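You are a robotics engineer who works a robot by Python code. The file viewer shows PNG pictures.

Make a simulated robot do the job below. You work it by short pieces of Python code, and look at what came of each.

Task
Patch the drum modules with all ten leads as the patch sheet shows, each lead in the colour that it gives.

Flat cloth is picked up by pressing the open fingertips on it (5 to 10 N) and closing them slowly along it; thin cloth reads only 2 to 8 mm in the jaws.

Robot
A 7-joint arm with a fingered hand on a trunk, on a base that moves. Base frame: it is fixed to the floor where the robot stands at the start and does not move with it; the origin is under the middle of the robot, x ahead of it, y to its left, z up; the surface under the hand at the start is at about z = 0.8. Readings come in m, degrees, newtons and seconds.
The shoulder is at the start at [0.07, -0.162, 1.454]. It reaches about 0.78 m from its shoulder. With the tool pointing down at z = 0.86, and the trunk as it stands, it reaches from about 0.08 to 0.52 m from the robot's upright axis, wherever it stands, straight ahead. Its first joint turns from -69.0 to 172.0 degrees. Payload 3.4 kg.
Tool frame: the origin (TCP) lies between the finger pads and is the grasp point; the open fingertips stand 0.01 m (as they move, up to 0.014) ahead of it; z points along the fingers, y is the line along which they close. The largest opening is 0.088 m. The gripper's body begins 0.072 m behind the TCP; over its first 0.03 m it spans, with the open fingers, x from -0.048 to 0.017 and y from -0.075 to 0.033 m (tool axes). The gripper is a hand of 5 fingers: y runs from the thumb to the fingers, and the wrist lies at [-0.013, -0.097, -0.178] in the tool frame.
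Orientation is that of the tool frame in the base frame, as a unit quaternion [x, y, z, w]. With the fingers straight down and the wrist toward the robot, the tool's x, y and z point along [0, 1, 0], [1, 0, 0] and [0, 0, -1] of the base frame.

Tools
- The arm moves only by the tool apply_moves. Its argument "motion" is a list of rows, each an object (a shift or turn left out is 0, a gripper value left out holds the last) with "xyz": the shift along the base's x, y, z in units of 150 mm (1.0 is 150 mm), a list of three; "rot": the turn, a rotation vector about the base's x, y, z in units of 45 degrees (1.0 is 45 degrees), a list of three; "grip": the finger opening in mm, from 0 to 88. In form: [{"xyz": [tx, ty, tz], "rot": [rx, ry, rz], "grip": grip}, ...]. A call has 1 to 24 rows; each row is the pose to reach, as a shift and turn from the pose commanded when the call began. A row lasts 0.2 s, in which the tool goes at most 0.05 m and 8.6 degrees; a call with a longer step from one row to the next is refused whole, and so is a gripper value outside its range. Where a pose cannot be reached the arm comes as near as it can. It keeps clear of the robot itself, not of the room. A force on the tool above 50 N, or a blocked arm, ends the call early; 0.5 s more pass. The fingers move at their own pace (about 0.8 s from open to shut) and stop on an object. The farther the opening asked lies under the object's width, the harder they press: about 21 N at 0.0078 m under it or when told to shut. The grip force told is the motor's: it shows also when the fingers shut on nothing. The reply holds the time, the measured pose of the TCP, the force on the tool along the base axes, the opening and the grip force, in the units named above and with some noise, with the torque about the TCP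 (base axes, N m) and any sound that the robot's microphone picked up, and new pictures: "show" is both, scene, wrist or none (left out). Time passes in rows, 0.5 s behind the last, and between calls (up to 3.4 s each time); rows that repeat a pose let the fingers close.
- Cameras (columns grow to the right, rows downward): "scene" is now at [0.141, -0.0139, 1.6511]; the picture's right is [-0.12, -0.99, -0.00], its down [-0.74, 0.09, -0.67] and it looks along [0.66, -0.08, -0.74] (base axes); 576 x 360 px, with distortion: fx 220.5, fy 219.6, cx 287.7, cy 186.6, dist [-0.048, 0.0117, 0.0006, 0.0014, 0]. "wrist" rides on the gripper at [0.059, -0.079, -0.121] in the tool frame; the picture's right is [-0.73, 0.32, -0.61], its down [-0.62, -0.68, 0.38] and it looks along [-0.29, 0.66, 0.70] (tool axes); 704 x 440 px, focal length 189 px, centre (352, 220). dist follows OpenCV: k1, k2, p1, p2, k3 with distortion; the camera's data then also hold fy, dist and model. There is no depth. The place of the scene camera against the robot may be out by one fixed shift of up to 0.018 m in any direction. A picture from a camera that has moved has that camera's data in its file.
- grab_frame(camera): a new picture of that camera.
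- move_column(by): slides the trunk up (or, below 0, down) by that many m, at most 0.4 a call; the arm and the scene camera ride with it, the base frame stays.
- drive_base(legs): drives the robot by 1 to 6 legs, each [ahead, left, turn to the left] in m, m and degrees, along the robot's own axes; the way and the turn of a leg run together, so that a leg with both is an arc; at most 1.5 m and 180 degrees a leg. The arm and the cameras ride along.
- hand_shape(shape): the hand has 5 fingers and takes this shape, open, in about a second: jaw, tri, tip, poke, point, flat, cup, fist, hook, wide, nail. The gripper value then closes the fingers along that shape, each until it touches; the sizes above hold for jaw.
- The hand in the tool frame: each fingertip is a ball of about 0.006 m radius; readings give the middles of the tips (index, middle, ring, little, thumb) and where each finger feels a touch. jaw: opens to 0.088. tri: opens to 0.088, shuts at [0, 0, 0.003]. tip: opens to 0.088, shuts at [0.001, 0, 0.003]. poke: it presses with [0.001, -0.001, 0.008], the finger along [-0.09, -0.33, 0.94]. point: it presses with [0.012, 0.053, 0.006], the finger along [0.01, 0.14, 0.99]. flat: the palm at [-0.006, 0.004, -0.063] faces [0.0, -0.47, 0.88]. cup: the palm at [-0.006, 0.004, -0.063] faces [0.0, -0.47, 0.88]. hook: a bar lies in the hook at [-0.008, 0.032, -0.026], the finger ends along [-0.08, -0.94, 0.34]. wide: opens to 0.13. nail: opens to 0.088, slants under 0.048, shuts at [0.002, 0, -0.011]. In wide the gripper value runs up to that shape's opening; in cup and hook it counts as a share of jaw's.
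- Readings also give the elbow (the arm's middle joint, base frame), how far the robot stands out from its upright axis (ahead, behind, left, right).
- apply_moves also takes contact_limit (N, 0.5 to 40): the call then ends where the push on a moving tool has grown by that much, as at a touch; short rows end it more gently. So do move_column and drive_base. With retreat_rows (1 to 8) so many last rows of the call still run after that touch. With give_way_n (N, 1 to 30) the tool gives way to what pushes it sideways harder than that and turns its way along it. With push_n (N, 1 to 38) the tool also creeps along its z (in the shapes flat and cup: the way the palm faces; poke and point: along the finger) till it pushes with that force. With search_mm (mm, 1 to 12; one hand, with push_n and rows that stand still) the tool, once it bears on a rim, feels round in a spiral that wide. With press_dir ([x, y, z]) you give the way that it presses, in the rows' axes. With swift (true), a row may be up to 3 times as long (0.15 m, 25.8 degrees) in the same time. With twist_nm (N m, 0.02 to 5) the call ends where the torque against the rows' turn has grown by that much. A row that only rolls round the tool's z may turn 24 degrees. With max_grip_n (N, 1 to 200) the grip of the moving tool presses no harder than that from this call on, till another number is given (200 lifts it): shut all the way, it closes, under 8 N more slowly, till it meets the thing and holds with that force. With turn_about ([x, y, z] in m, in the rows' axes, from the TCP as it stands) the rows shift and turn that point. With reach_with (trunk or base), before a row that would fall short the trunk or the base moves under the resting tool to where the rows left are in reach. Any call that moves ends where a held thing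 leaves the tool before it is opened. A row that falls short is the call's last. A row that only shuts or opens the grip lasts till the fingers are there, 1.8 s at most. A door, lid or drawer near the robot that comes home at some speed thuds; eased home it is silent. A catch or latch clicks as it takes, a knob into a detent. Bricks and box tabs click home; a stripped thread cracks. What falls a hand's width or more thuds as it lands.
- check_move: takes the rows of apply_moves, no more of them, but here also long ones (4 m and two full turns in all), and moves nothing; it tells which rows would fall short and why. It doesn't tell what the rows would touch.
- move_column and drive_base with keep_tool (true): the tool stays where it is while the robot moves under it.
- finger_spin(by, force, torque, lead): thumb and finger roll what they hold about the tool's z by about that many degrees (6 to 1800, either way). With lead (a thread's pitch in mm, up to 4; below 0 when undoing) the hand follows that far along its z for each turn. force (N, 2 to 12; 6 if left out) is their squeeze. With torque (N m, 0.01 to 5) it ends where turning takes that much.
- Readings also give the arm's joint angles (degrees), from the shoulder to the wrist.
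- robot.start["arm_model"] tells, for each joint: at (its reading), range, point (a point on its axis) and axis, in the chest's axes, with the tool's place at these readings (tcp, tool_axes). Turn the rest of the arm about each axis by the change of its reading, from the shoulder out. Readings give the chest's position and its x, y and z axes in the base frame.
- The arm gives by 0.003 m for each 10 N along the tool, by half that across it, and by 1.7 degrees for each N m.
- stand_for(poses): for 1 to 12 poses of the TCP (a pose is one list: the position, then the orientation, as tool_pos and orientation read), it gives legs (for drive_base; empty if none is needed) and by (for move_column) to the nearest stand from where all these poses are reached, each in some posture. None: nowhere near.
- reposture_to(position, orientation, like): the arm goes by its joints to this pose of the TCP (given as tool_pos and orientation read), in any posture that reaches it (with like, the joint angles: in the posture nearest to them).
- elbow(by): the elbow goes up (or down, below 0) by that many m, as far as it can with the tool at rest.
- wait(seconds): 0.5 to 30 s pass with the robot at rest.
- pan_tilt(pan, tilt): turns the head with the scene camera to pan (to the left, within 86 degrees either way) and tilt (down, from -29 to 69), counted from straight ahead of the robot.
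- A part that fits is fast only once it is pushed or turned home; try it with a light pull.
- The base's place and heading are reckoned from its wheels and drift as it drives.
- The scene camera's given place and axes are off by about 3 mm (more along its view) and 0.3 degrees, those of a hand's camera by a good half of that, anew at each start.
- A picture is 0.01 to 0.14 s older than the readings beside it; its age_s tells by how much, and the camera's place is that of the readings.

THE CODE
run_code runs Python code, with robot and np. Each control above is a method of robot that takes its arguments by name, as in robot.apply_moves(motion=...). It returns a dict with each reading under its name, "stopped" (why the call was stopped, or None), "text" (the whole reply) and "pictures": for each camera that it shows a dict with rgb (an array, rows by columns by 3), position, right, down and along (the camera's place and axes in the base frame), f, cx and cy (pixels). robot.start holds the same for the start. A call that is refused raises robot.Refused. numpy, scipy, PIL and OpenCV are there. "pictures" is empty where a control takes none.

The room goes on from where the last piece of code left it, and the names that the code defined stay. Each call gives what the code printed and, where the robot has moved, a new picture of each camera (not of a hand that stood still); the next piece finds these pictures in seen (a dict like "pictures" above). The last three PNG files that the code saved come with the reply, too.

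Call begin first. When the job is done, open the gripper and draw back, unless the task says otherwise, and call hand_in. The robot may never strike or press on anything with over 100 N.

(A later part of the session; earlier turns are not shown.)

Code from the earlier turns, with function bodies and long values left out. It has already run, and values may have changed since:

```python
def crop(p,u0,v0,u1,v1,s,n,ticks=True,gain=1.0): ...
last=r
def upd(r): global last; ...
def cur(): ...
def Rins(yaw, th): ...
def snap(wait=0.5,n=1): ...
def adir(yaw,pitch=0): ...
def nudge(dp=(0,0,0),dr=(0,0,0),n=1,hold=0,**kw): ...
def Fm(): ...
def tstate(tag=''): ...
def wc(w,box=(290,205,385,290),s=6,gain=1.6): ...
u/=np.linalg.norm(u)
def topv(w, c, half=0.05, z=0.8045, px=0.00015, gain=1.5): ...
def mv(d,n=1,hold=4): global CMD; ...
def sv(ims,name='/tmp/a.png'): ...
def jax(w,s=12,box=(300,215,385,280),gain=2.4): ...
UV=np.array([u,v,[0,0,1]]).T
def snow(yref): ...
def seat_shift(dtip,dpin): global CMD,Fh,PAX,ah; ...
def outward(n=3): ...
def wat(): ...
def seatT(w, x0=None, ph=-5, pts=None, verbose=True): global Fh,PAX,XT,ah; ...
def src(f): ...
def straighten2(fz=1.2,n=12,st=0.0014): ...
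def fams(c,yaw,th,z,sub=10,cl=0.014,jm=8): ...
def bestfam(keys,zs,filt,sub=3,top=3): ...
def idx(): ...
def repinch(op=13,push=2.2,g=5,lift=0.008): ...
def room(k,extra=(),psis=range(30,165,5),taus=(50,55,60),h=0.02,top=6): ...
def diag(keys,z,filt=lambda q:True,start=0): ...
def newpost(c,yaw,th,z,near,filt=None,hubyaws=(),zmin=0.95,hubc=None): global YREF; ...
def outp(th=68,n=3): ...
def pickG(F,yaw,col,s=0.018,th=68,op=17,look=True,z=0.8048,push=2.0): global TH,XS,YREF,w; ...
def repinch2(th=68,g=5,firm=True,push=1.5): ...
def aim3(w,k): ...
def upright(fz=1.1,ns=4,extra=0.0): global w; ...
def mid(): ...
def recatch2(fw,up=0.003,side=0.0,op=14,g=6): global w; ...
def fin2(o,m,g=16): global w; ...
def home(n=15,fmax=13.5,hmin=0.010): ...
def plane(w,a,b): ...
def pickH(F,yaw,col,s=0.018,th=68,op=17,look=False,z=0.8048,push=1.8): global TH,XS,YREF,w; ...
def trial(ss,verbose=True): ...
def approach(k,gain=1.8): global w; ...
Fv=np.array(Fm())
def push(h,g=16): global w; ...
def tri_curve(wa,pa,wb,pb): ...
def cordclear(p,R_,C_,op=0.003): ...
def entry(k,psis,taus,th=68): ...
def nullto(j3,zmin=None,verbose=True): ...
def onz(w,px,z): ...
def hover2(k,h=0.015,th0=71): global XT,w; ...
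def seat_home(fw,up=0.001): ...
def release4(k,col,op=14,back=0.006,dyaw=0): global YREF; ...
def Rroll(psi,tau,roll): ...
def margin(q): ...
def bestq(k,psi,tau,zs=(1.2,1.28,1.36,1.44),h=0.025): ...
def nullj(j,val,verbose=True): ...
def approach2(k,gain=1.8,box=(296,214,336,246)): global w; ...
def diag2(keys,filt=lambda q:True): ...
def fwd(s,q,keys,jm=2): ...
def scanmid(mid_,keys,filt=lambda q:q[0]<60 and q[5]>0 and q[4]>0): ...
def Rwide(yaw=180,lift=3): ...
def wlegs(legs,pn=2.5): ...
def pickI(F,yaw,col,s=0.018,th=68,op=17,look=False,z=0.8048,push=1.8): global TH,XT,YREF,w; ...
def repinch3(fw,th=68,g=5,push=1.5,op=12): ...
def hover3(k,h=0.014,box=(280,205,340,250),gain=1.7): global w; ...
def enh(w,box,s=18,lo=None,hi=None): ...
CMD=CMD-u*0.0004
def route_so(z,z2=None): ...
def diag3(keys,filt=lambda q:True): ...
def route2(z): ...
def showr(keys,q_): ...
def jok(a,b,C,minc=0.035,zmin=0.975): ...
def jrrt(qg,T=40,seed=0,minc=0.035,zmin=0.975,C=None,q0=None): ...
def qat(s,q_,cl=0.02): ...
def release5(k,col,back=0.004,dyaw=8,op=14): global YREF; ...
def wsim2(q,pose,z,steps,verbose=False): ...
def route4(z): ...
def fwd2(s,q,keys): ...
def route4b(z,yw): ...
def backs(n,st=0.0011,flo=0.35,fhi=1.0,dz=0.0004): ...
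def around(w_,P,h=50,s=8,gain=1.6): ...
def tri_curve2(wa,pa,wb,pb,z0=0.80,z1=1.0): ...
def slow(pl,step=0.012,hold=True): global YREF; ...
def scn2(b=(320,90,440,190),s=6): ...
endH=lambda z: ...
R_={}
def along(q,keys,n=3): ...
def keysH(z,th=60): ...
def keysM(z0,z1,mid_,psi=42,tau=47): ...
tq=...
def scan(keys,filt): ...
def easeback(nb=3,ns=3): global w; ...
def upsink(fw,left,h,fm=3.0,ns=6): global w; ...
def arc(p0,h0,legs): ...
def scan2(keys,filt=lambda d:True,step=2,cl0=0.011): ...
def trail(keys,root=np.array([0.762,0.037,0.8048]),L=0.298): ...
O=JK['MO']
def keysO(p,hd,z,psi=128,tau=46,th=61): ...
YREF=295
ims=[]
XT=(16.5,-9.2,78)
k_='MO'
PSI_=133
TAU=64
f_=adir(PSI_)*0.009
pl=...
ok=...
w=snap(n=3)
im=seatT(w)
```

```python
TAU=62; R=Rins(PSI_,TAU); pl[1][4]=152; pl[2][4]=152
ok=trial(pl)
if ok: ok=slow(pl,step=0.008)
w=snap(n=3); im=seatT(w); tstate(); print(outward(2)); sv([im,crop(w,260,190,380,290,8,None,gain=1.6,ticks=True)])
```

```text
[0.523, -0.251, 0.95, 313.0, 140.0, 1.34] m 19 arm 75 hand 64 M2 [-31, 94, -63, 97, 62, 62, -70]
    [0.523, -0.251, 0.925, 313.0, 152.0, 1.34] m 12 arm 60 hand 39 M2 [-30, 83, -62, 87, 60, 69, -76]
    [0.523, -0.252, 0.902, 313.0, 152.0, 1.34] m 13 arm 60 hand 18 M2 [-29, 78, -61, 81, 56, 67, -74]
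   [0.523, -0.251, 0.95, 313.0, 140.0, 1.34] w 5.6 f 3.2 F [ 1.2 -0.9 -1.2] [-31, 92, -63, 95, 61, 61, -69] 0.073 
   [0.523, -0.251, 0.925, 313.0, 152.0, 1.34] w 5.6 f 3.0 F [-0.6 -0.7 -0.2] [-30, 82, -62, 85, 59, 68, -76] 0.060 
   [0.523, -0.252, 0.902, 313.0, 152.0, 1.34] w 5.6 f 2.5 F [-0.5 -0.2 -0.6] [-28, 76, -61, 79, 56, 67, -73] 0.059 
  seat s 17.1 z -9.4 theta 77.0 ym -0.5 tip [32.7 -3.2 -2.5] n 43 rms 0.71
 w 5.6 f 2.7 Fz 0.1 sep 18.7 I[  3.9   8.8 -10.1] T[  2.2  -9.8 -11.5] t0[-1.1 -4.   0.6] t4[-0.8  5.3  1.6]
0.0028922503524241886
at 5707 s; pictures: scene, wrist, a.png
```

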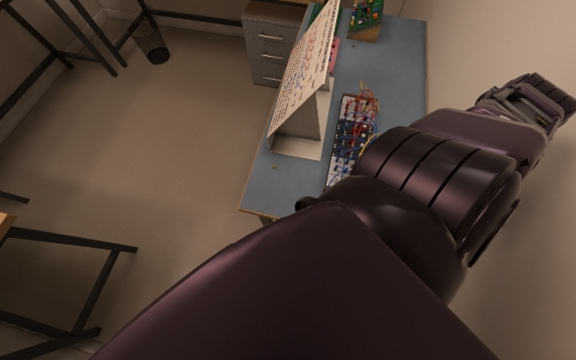

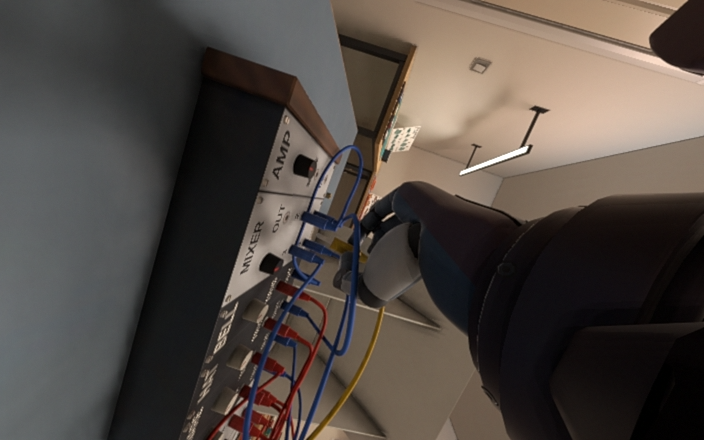

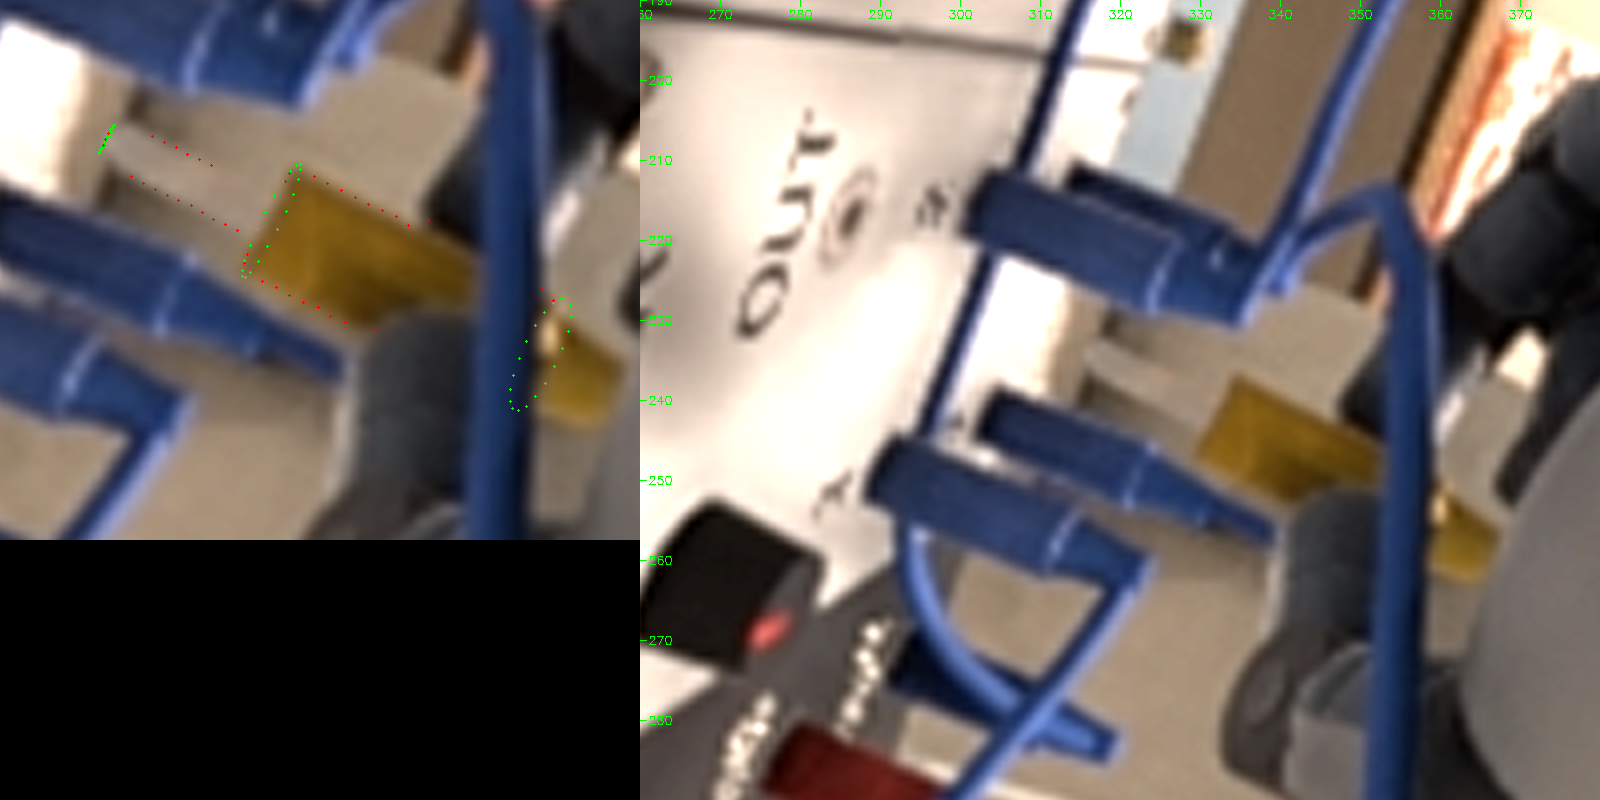

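```python
TAU=59; R=Rins(PSI_,TAU); hover3(k_,0.010,box=(285,205,345,250),gain=1.5)
```

```text
None
 w 5.6 f 3.1 Fz 0.7 sep 18.7 I[  3.9   8.8 -10.1] T[  2.2  -9.8 -11.5] t0[-1.2 -3.6  0.7] t4[-0.6  4.8  1.4]
  seat s 17.8 z -9.4 theta 78.2 ym -0.5 tip [33.5 -3.3 -2.9] n 45 rms 0.91
0.002652143496916779 [-26.5, 74.7, -61.4, 77.7, 54.1, 64.0, -70.9] [-0.26  0.2   0.07] 0.06590000000000001
(array([301.0284, 230.2394]), 0.8049221785501792)
  J shift [ 0.4 -0.5  1. ] tip [ 1.5  1.7 10.4] axis [-0.32  0.1  -0.94]
at 5717 s; pictures: scene, wrist, a.png
```

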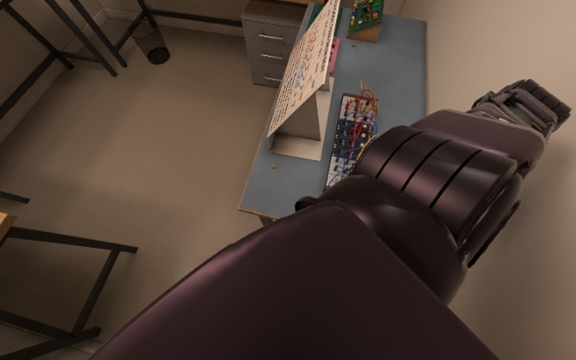

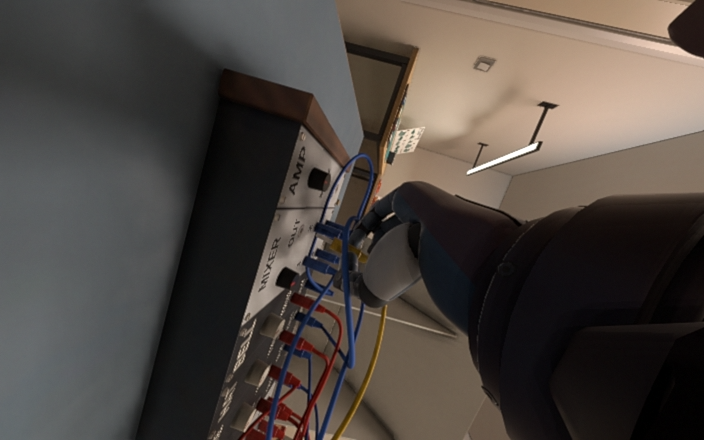

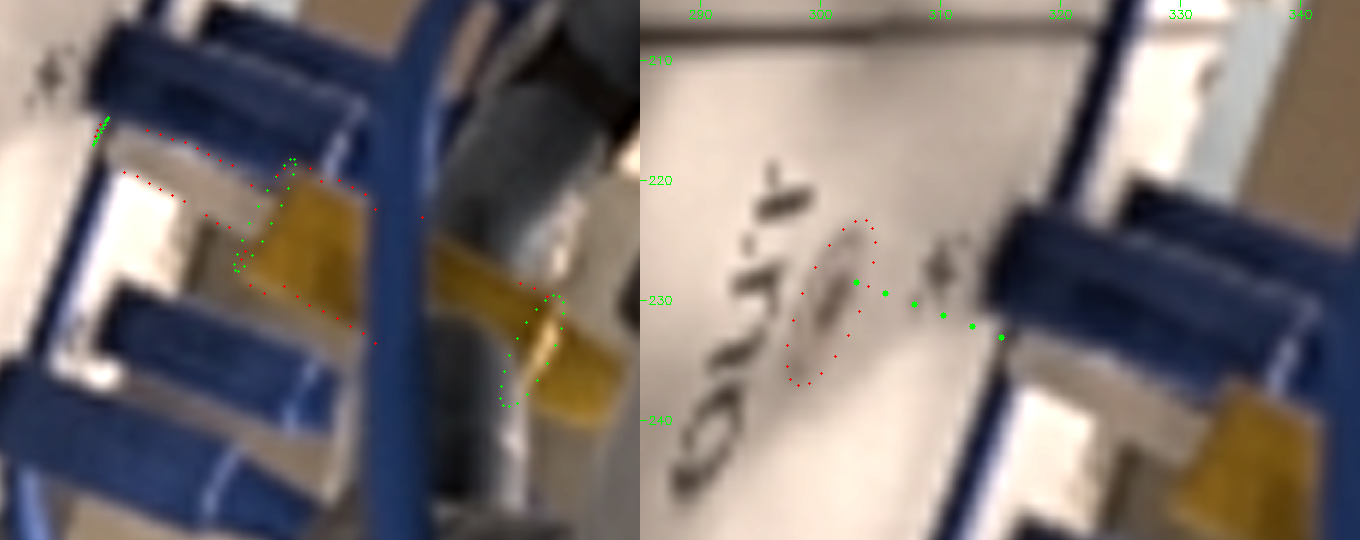

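```python
z=approach2(k_,gain=1.6,box=(298,218,338,248)); tstate(); print(outward(2))
```

```text
seat s 16.9 z -9.1 theta 78.1 ym -0.5 tip [32.6 -3.2 -2.8] n 45 rms 0.86
  J shift [ 0.1 -1.2  0.4] tip [-1.1 -0.6  6.7] axis [-0.32  0.11 -0.94]
   (0, 0) z 1.2 F [-0.2 -0.1  0.5] w 5.6 read [-0.3  2.  -0. ]
 w 5.6 f 2.8 Fz 0.7 sep 18.7 I[  3.9   8.8 -10.1] T[  2.2  -9.8 -11.5] t0[-0.2 -3.8  0.9] t4[-0.5  4.9  0.4]
0.0030898828420879445
at 5731 s; pictures: scene, wrist, a.png
```

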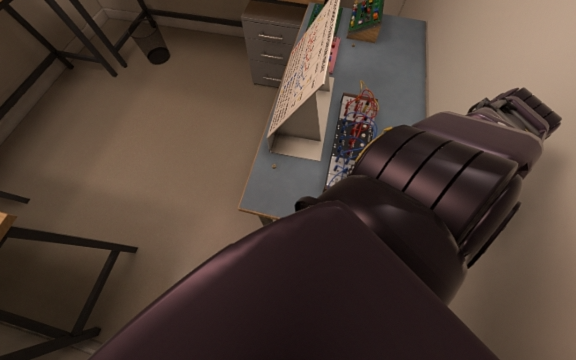

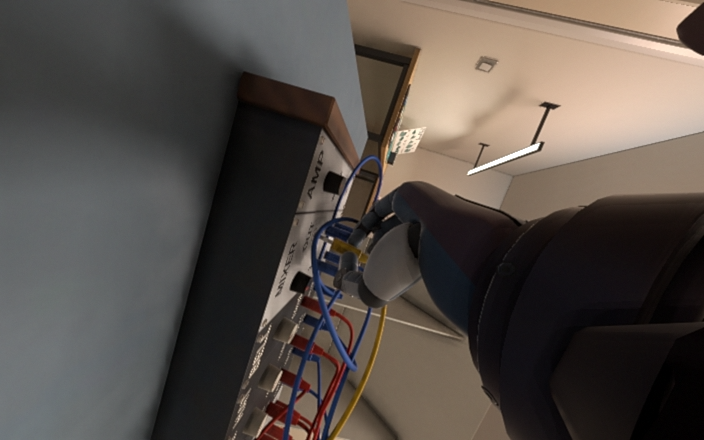

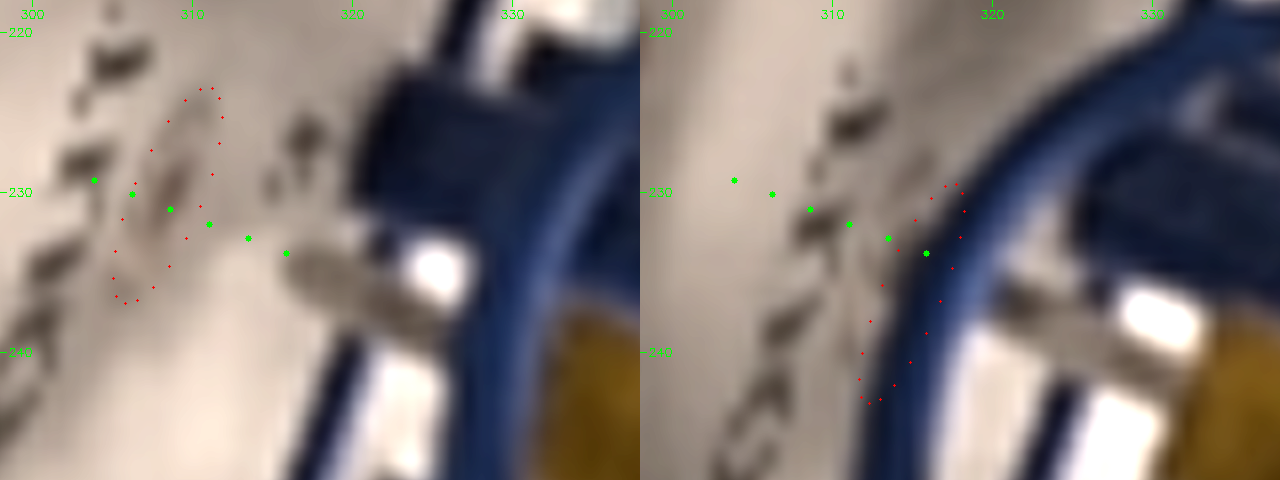

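```python
def stepdown(n=7,df=0.7,st=0.0005):
    global w
    f0=Fm()[2]; print('  base %.2f'%f0)
    for i in range(n):
        mv([0,0,-st]); f=Fm(); print('  z %.1f'%(CMD[2]*1000),np.round(f@UV,2),'w %.1f'%(last['grip_width']*1000))
        if f[2]>f0+df: break
    w=snap(n=4); tstate(); print(outward(2))
stepdown(); sv([enh(w,(298,218,342,252),20,30,170)])
```

```text
base 1.17
  z 0.7 [-0.11 -0.33  0.75] w 5.6
  z 0.2 [ 0.1  -0.06  1.21] w 5.6
  z -0.3 [ 0.09 -0.31  2.56] w 5.4
 w 5.4 f 5.0 Fz 2.8 sep 17.4 I[ 3.1  7.7 -9.9] T[  1.4  -9.4 -12.5] t0[ 0.4 -4.1  0.2] t4[1.2 4.4 2.7]
0.002461307200441831
at 5740 s; pictures: scene, wrist, a.png
```

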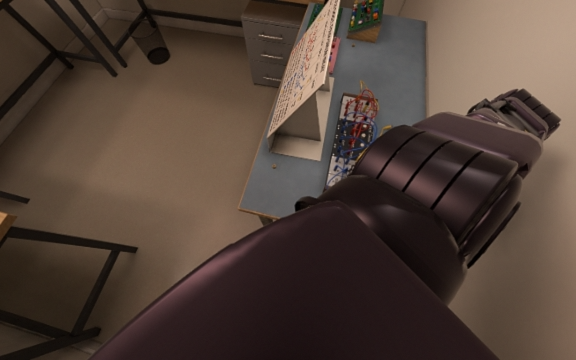

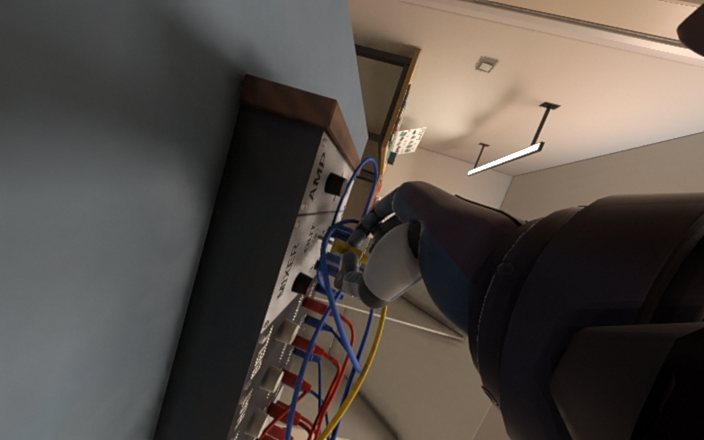

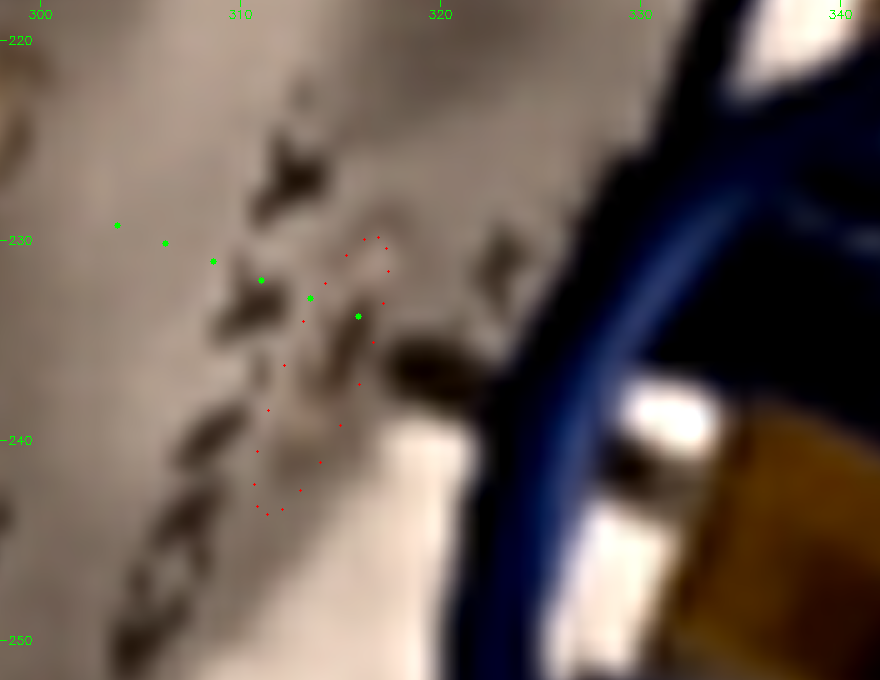

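```python
mv([0,0,0.003],hold=2); mv(-u*0.004,hold=3); print(np.round(CMD@UV*1000,1),Fm()); w=snap(n=4); tstate(); print(outward(2)); sv([enh(w,(298,218,342,252),20,30,170)])
```

```text
[-4.  -0.   2.7] [-0.16  0.13  0.1 ]
 w 5.5 f 2.8 Fz 0.1 sep 17.8 I[ 3.1  7.7 -9.9] T[  2.2 -10.  -11.8] t0[-0.9 -3.7  1.5] t4[-1.1  5.2  1.2]
0.0032402654714312733
at 5743 s; pictures: scene, wrist, a.png
```

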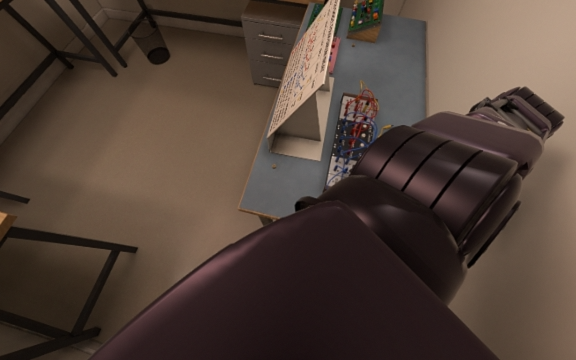

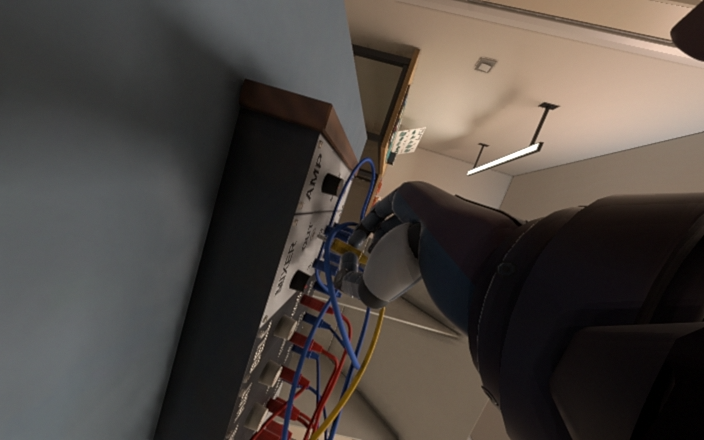

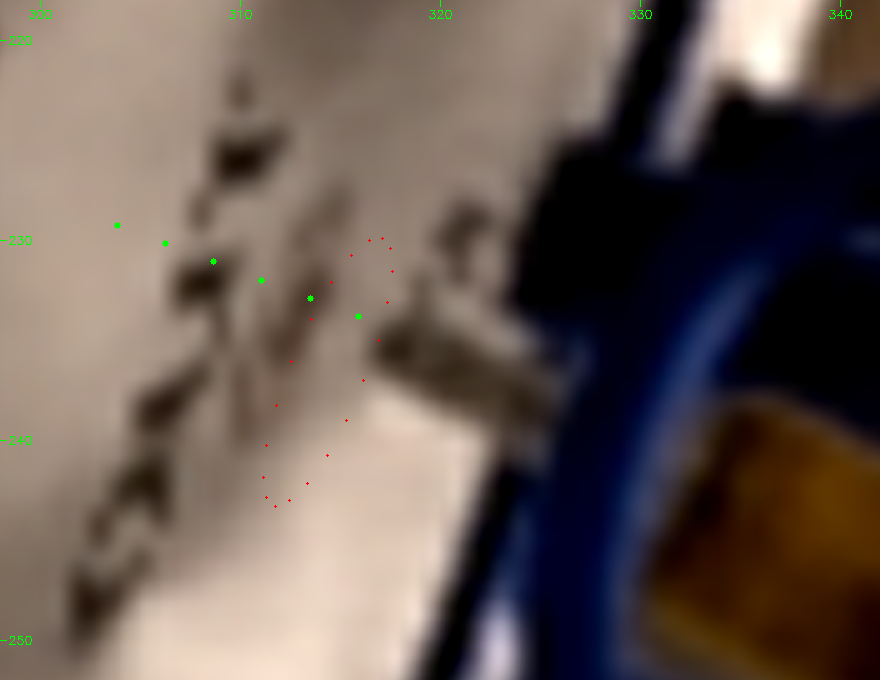

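```python
stepdown(n=11,df=0.55); sv([enh(w,(298,218,342,252),20,30,170)])
```

```text
base -0.17
  z 2.2 [-0.39  0.15  0.03] w 5.5
  z 1.7 [ 0.15 -0.22 -0.1 ] w 5.5
  z 1.2 [ 0.03  0.07 -0.1 ] w 5.5
  z 0.7 [-0.09 -0.01 -0.06] w 5.5
  z 0.2 [0.14 0.16 0.58] w 5.5
 w 5.5 f 3.2 Fz 0.6 sep 17.8 I[ 3.1  7.7 -9.9] T[  2.2 -10.  -11.8] t0[-1.  -4.   0.5] t4[-0.3  4.7  2.1]
0.0037499496101853977
at 5750 s; pictures: scene, wrist, a.png
```

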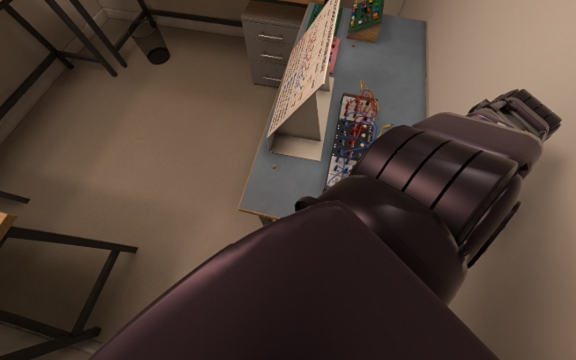

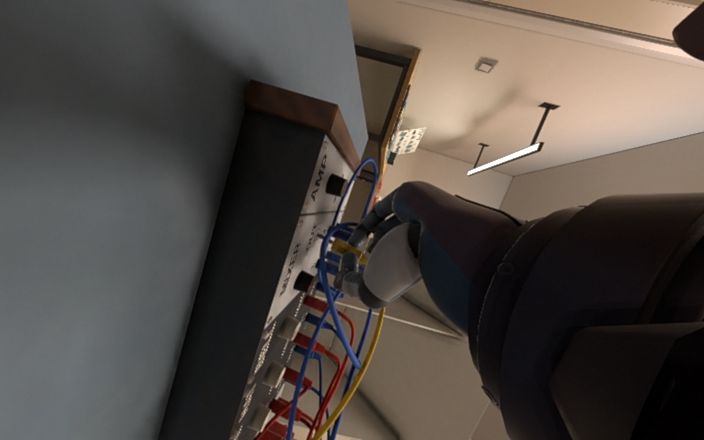

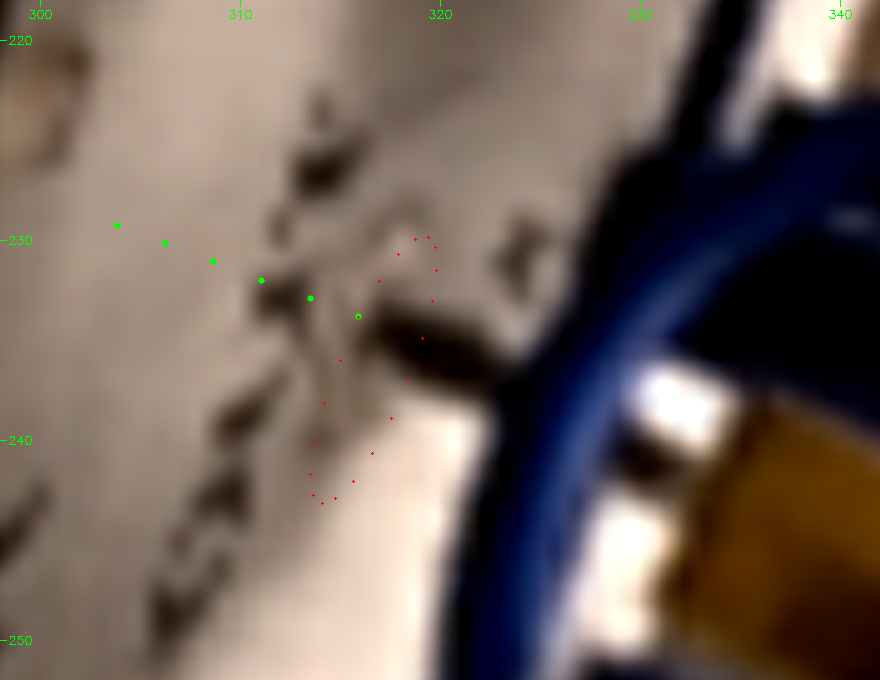

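```python
for i in range(5):
    mv([0,0,-0.0005]); f=Fm(); print('  z %.1f'%(CMD[2]*1000),np.round(f@UV,2),'w %.1f'%(last['grip_width']*1000))
    if f[2]>1.2: break
w=snap(n=4); tstate(); print(outward(2)); sv([enh(w,(298,218,342,252),20,30,170)])
```

```text
z -0.3 [ 0.49 -0.02  1.2 ] w 5.5
  z -0.8 [ 0.23 -0.17  0.78] w 5.2
  z -1.3 [0.07 0.18 0.44] w 5.1
  z -1.8 [ 0.05 -0.43  1.18] w 5.1
  z -2.3 [ 0.2  -0.01  1.43] w 5.1
 w 5.1 f 2.8 Fz 1.7 sep 17.8 I[ 3.1  7.7 -9.9] T[  2.2 -10.  -11.8] t0[ 0.6 -4.2  0.9] t4[-1.2  5.4  2. ]
0.0026714111832198545
at 5756 s; pictures: scene, wrist, a.png
```

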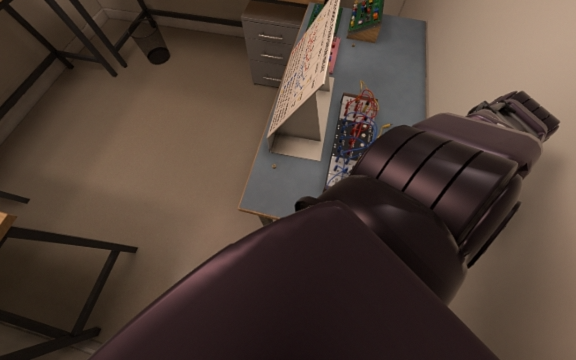

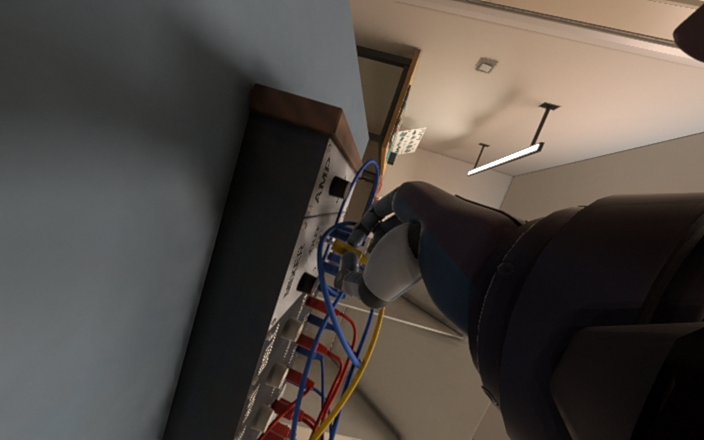

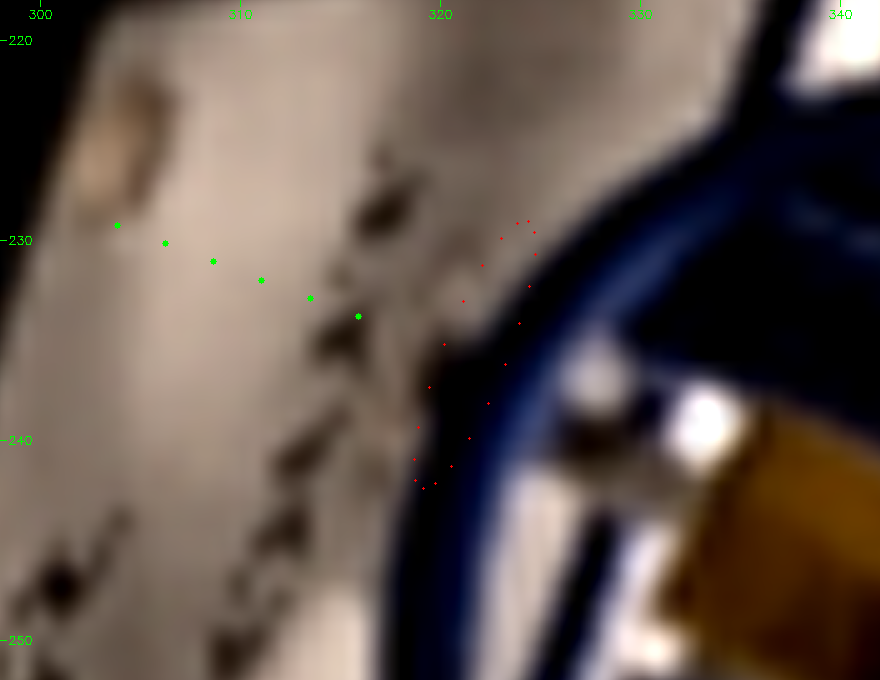

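```python
seat_shift(0.0042,0.0); ok=upright(fz=1.1,ns=3); print(ok); tstate()
```

```text
tip moved [ 4.1 -0.  -1.1] axis [-0.18  0.11 -0.98]
  pinch [ 5.8 -3.3 26.9]
  str pinch cmd 4.6 -2.6 h 26.9 read 4.4 -2.4 26.1 | F 0.4 0.0 1.8 w 5.1 g 3 
  str pinch cmd 3.4 -1.9 h 27.2 read 3.4 -1.6 25.4 | F 0.1 -0.1 2.0 w 4.2 g 3 
  str pinch cmd 2.2 -1.2 h 27.6 read 1.5 0.2 26.2 | F -0.1 -0.4 0.4 w 4.2 g 3 
  str pinch cmd 0.9 -0.6 h 27.2 read 1.2 0.4 27.6 | F -0.1 -0.5 1.0 w 4.2 g 3 
  str pinch cmd 0.0 0.0 h 27.2 read 0.3 1.5 26.4 | F 0.1 -0.1 0.2 w 4.2 g 3 
  sink pinch cmd 0.0 0.0 h 26.3 read -1.3 -0.0 24.8 | F 0.4 -0.2 1.6 w 4.3 g 3 
  sink pinch cmd 0.1 0.1 h 25.3 read -1.4 0.8 24.9 | F -0.1 -0.4 2.4 w 3.9 g 5 
  outward 0.004618965506415433 mid [-2.4 -0.7 25.5]
True
 w 3.8 f 5.3 Fz 2.1 sep 17.6 I[ 3.1  7.7 -9.9] T[  1.7  -9.8 -10.4] t0[-1.7 -3.7  2.3] t4[0.2 5.7 2.4]
at 5765 s; pictures: scene, wrist, a.png
```

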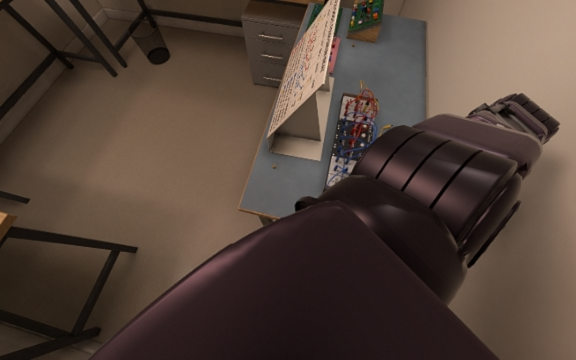

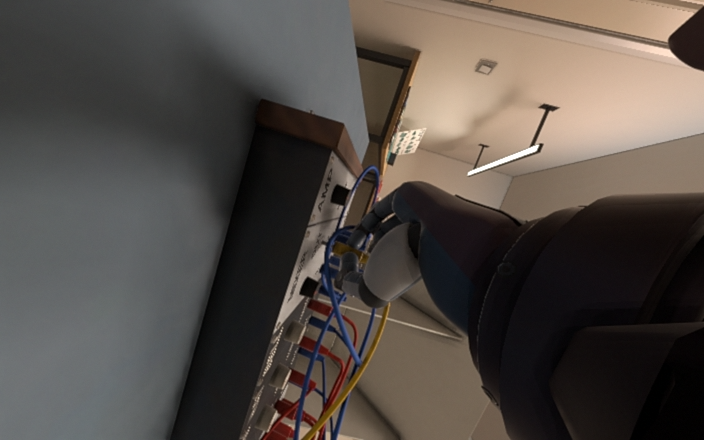

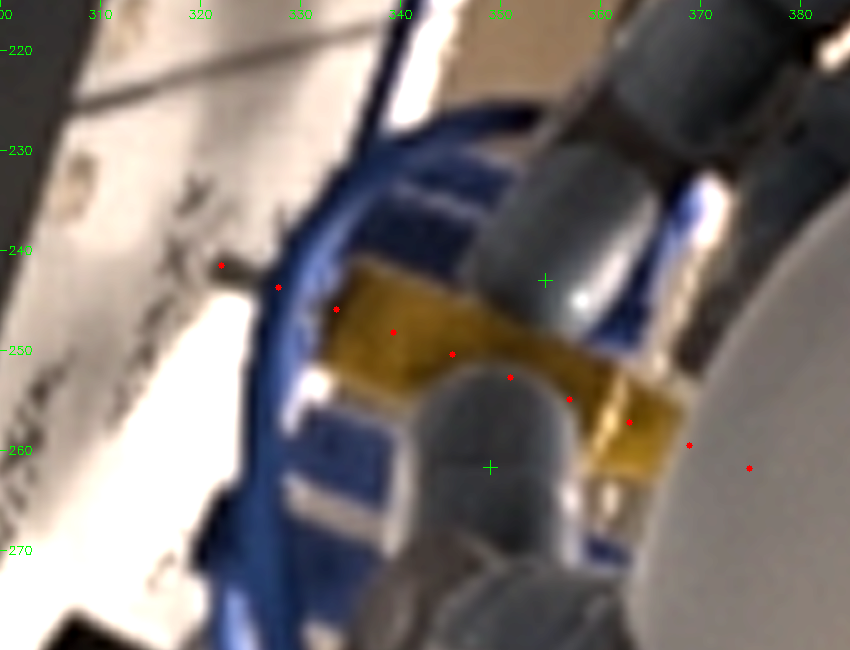

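```python
o_,m_=recatch2(0.0048,up=0.003)
```

```text
shut w 5.2 f 6.0 Fz 0.3 sep 18.3 I[ 2.2  6.4 -9.3] T[  2.  -11.6 -12.5] t0[ 1.2 -3.7 -1.3] t4[ 0.3  4.3 -0.1]
  room (0.0119, 'M2') outward -2.1 mid(fw,left,h) [ 2.  -0.5 27.7] F [0.1 0.  0. ]
at 5772 s; pictures: scene, wrist, a.png
```

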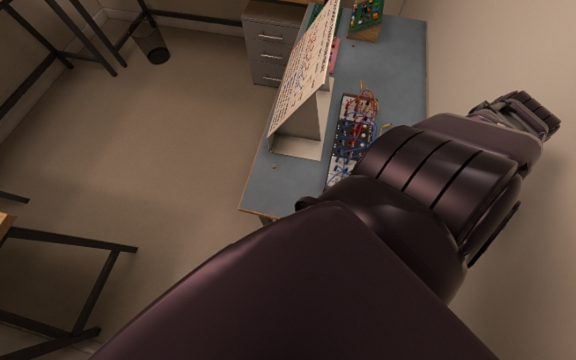

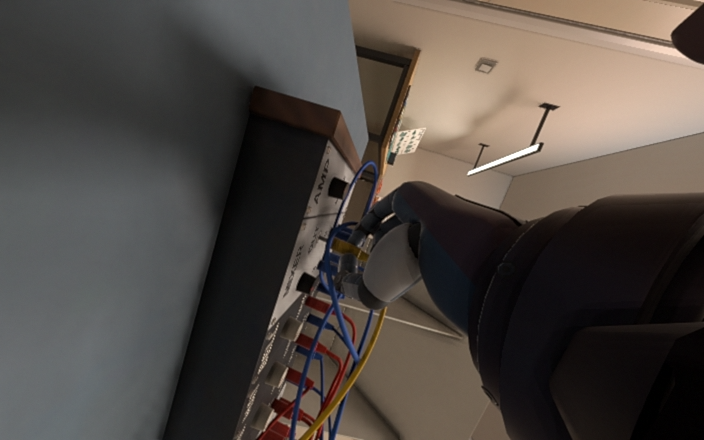

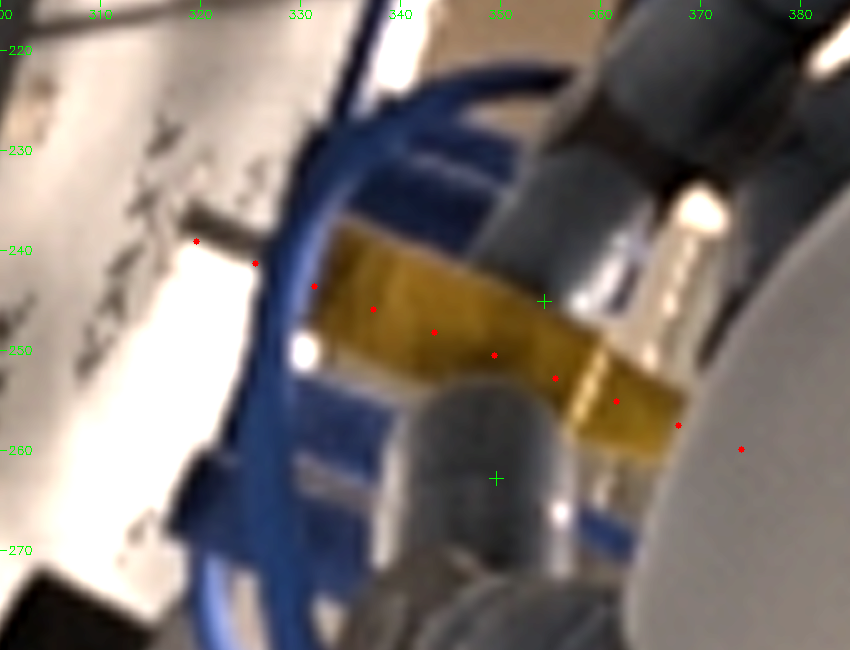

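```python
ok=seat_home(-0.0013,up=0.0); print(ok)
```

```text
shut w 4.8 f 6.0 Fz 0.4 sep 17.3 I[  2.9   6.6 -10.5] T[  1.8 -10.6 -11.9] t0[ 0.6 -3.5  0.6] t4[0.  3.6 0.3]
  room (0.0123, 'M2') outward 1.3 mid(fw,left,h) [ 2. -0. 29.] F [-0.2  0.   0.3]
   pinch cmd 0.0 0.0 h 28.0 read 0.5 -0.4 27.0 | F 0.4 0.1 2.6 w 4.6 g 6 
   pinch cmd 0.0 0.0 h 27.0 read 1.5 -1.5 25.7 | F 0.1 -0.1 3.2 w 4.6 g 6 
 w 3.7 f 15.8 Fz 1.9 sep 17.1 I[  3.3   7.5 -10.5] T[  2.3  -9.5 -12.1] t0[ 0.4 -3.1  0.5] t4[0.2 3.2 0. ]
   pinch cmd 0.0 0.0 h 26.5 read 1.7 -2.4 27.2 | F 0.9 0.5 3.8 w 3.7 g 16 
   pinch cmd 0.2 0.3 h 25.0 read 0.4 -1.2 25.3 | F 0.6 0.9 3.0 w 3.7 g 16 
   pinch cmd 0.4 0.7 h 23.5 read 0.7 -1.3 24.5 | F -0.0 0.3 4.9 w 3.5 g 16 
   pinch cmd 0.4 0.7 h 22.0 read 1.0 -0.1 23.1 | F -0.3 0.4 7.7 w 3.9 g 16 
   pinch cmd 0.4 0.7 h 21.0 read 1.0 -0.1 22.6 | F -0.3 0.3 8.7 w 4.0 g 16 
   pinch cmd 0.4 0.7 h 20.0 read 0.9 0.5 22.5 | F 0.1 1.0 9.5 w 4.1 g 16 
   pinch cmd 0.6 1.0 h 19.0 read 0.5 0.2 21.9 | F -1.0 0.3 12.1 w 4.6 g 16 
   pinch cmd 0.3 1.1 h 18.0 read 0.3 0.3 21.4 | F -0.7 -0.0 12.9 w 4.6 g 16 
   pinch cmd 0.3 1.1 h 17.0 read 0.2 0.3 20.2 | F -0.4 0.8 14.0 w 4.6 g 16 
 w 4.6 f 15.9 Fz 14.0 sep 16.1 I[  3.3   5.9 -10.8] T[  0.   -9.8 -11.7] t0[-0.2 -2.  -0.3] t4[-0.8  4.  -0.7]
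False
False
at 5791 s; pictures: scene, wrist, a.png
```

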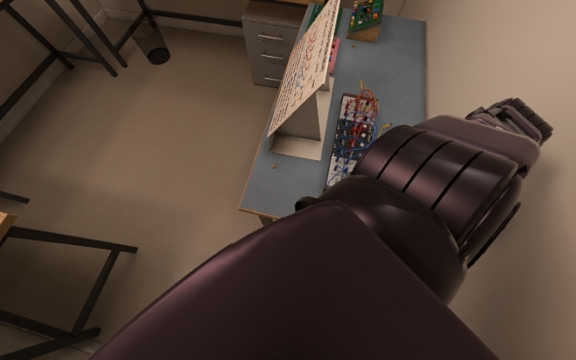

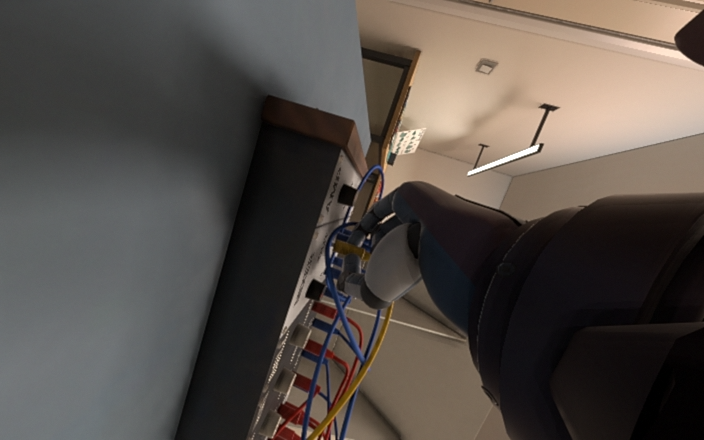

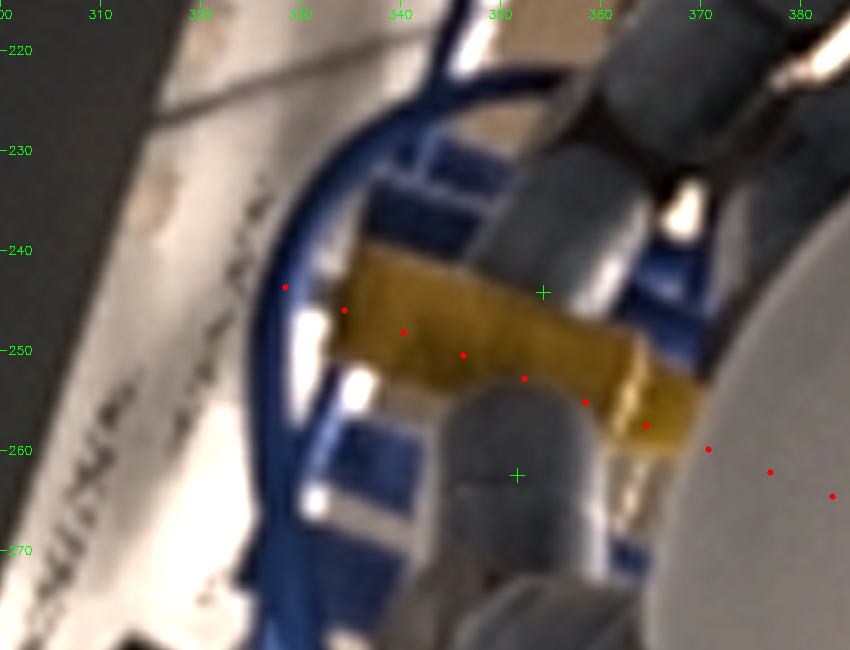

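```python
upd(robot.wait(seconds=1.0)); print([k for k in last if 'orq' in k or 'ouch' in k]); Fv=Fm(); tq=np.array(last['torque']); p_,R_=cur(); T_=np.array(last['fingertips'])[[0,4]].mean(0)
print('F',Fv,'tq',tq,'expected',np.cross(R_.apply(T_),Fv)); print([l for l in last['text'].split('\n') if 'touch' in l])
```

```text
['wrist_torque', 'touch']
Traceback (most recent call last):
  File "code845", line 1, in <module>
    upd(robot.wait(seconds=1.0)); print([k for k in last if 'orq' in k or 'ouch' in k]); Fv=Fm(); tq=np.array(last['torque']); p_,R_=cur(); T_=np.array(last['fingertips'])[[0,4]].mean(0)
                                                                                                              ~~~~^^^^^^^^^^
KeyError: 'torque'
at 5792 s; pictures: scene, wrist
```

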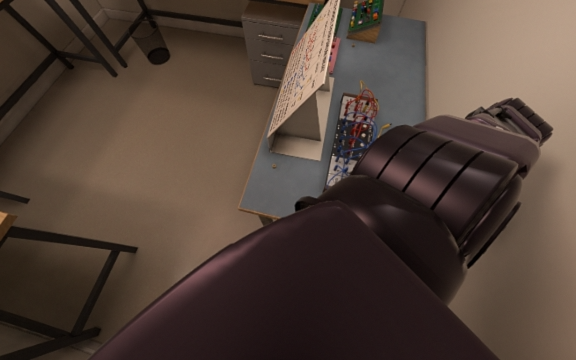

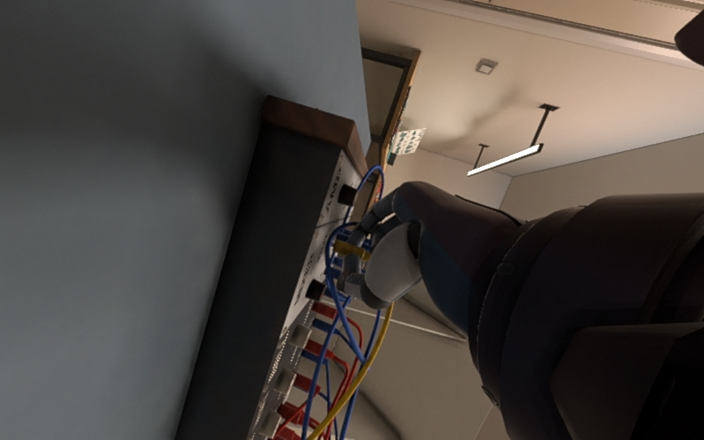

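```python
Fv=Fm(); tq=np.array(last['wrist_torque']); p_,R_=cur(); T_=np.array(last['fingertips'])[[0,4]].mean(0); ex=np.cross(R_.apply(T_),Fv)
print('F',Fv,'tq',tq,'expected',np.round(ex,3),last['touch'])
if np.linalg.norm(tq-ex)<0.12:
    ok=home(n=7,fmax=18,hmin=0.012); tstate(); print(ok)
w=snap(n=2); sv([jax(w,s=10,gain=1.8)])
```

```text
F [ 0.22 -0.35 13.43] tq [-0.11 -0.04  0.01] expected [-0.084 -0.114 -0.002] [[0.0031, 0.0037, -0.0115], None, None, None, [-0.0006, -0.0064, -0.0128]]
   pinch cmd 0.3 1.1 h 16.0 read -0.2 -0.0 19.1 | F -1.0 0.2 14.8 w 4.6 g 16 
   pinch cmd 0.1 1.3 h 15.0 read 0.7 1.1 17.6 | F -1.0 0.1 15.9 w 5.1 g 16 
   pinch cmd -0.1 1.5 h 14.0 read -0.1 1.6 17.3 | F -1.0 0.2 16.1 w 5.1 g 16 
   pinch cmd -0.4 1.5 h 13.0 read -0.7 0.1 15.0 | F -0.2 0.6 11.1 w 4.7 g 16 ['heard: snap']
 w 4.7 f 16.1 Fz 11.1 sep 17.0 I[  3.3   5.9 -10.8] T[ -1.  -10.5 -12.5] t0[-0.5 -2.5  0. ] t4[1.2 4.4 0.2]
True
at 5798 s; pictures: scene, wrist, a.png
```

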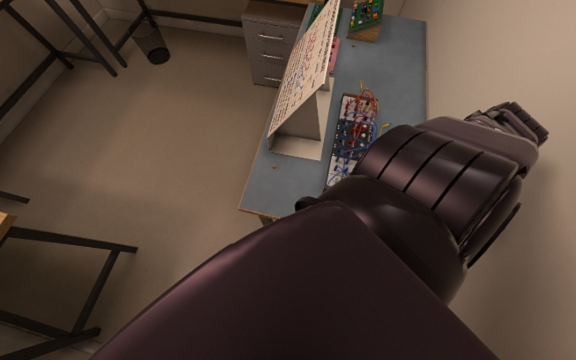

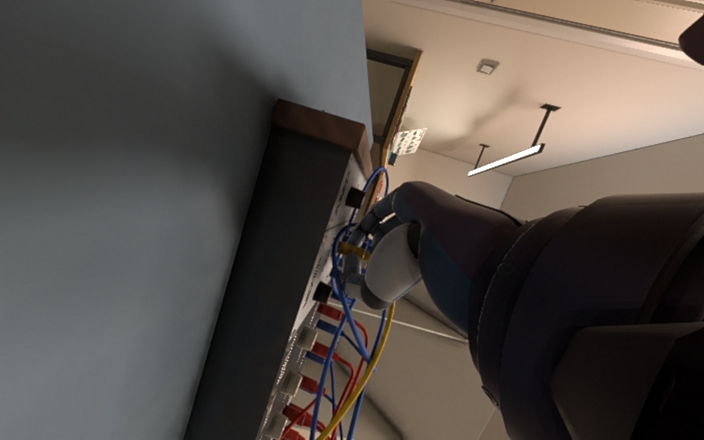

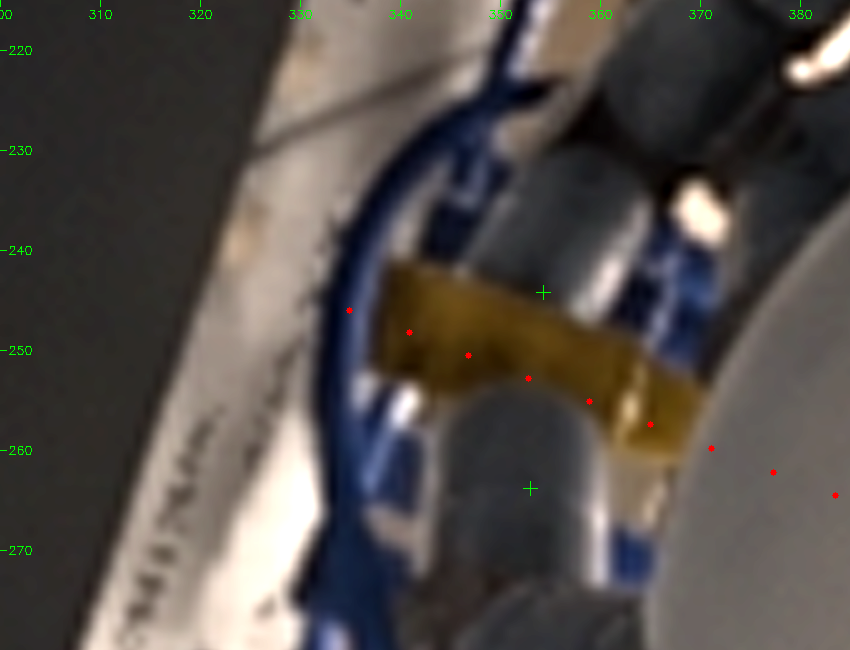

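```python
nudge([0,0,0.001],hold=1); ok=release4('MO','yellow',dyaw=-6); print(ok,snow(YREF)); wA=snap(n=3); sv([around(wA,(0.52,-0.26,0.87),h=70,s=6),topv(wA,(0.51,-0.27),half=0.08,z=0.8453,px=0.0002,gain=1.5)])
```

```text
[0.531, -0.261, 0.876, 311.614, 149.234, 1.348] m 16 arm 56 hand 13 knob [-28, 72, -60, 75, 53, 65, -70]
    [0.535, -0.265, 0.894, 309.214, 146.234, 1.348] m 17 arm 56 hand 19 M2 [-32, 77, -59, 83, 59, 63, -73]
    [0.534, -0.265, 0.954, 306.814, 131.234, 1.348] m 19 arm 60 hand 29 M2 [-36, 97, -62, 102, 69, 58, -67]
  released [-1.  -1.   0.1] [-35.1, 96.6, -62.5, 102.6, 69.2, 57.1, -67.4]
True [  0.5331  -0.2654   0.9525 306.4502 131.1479   1.3483]
at 5808 s; pictures: scene, wrist, a.png
```

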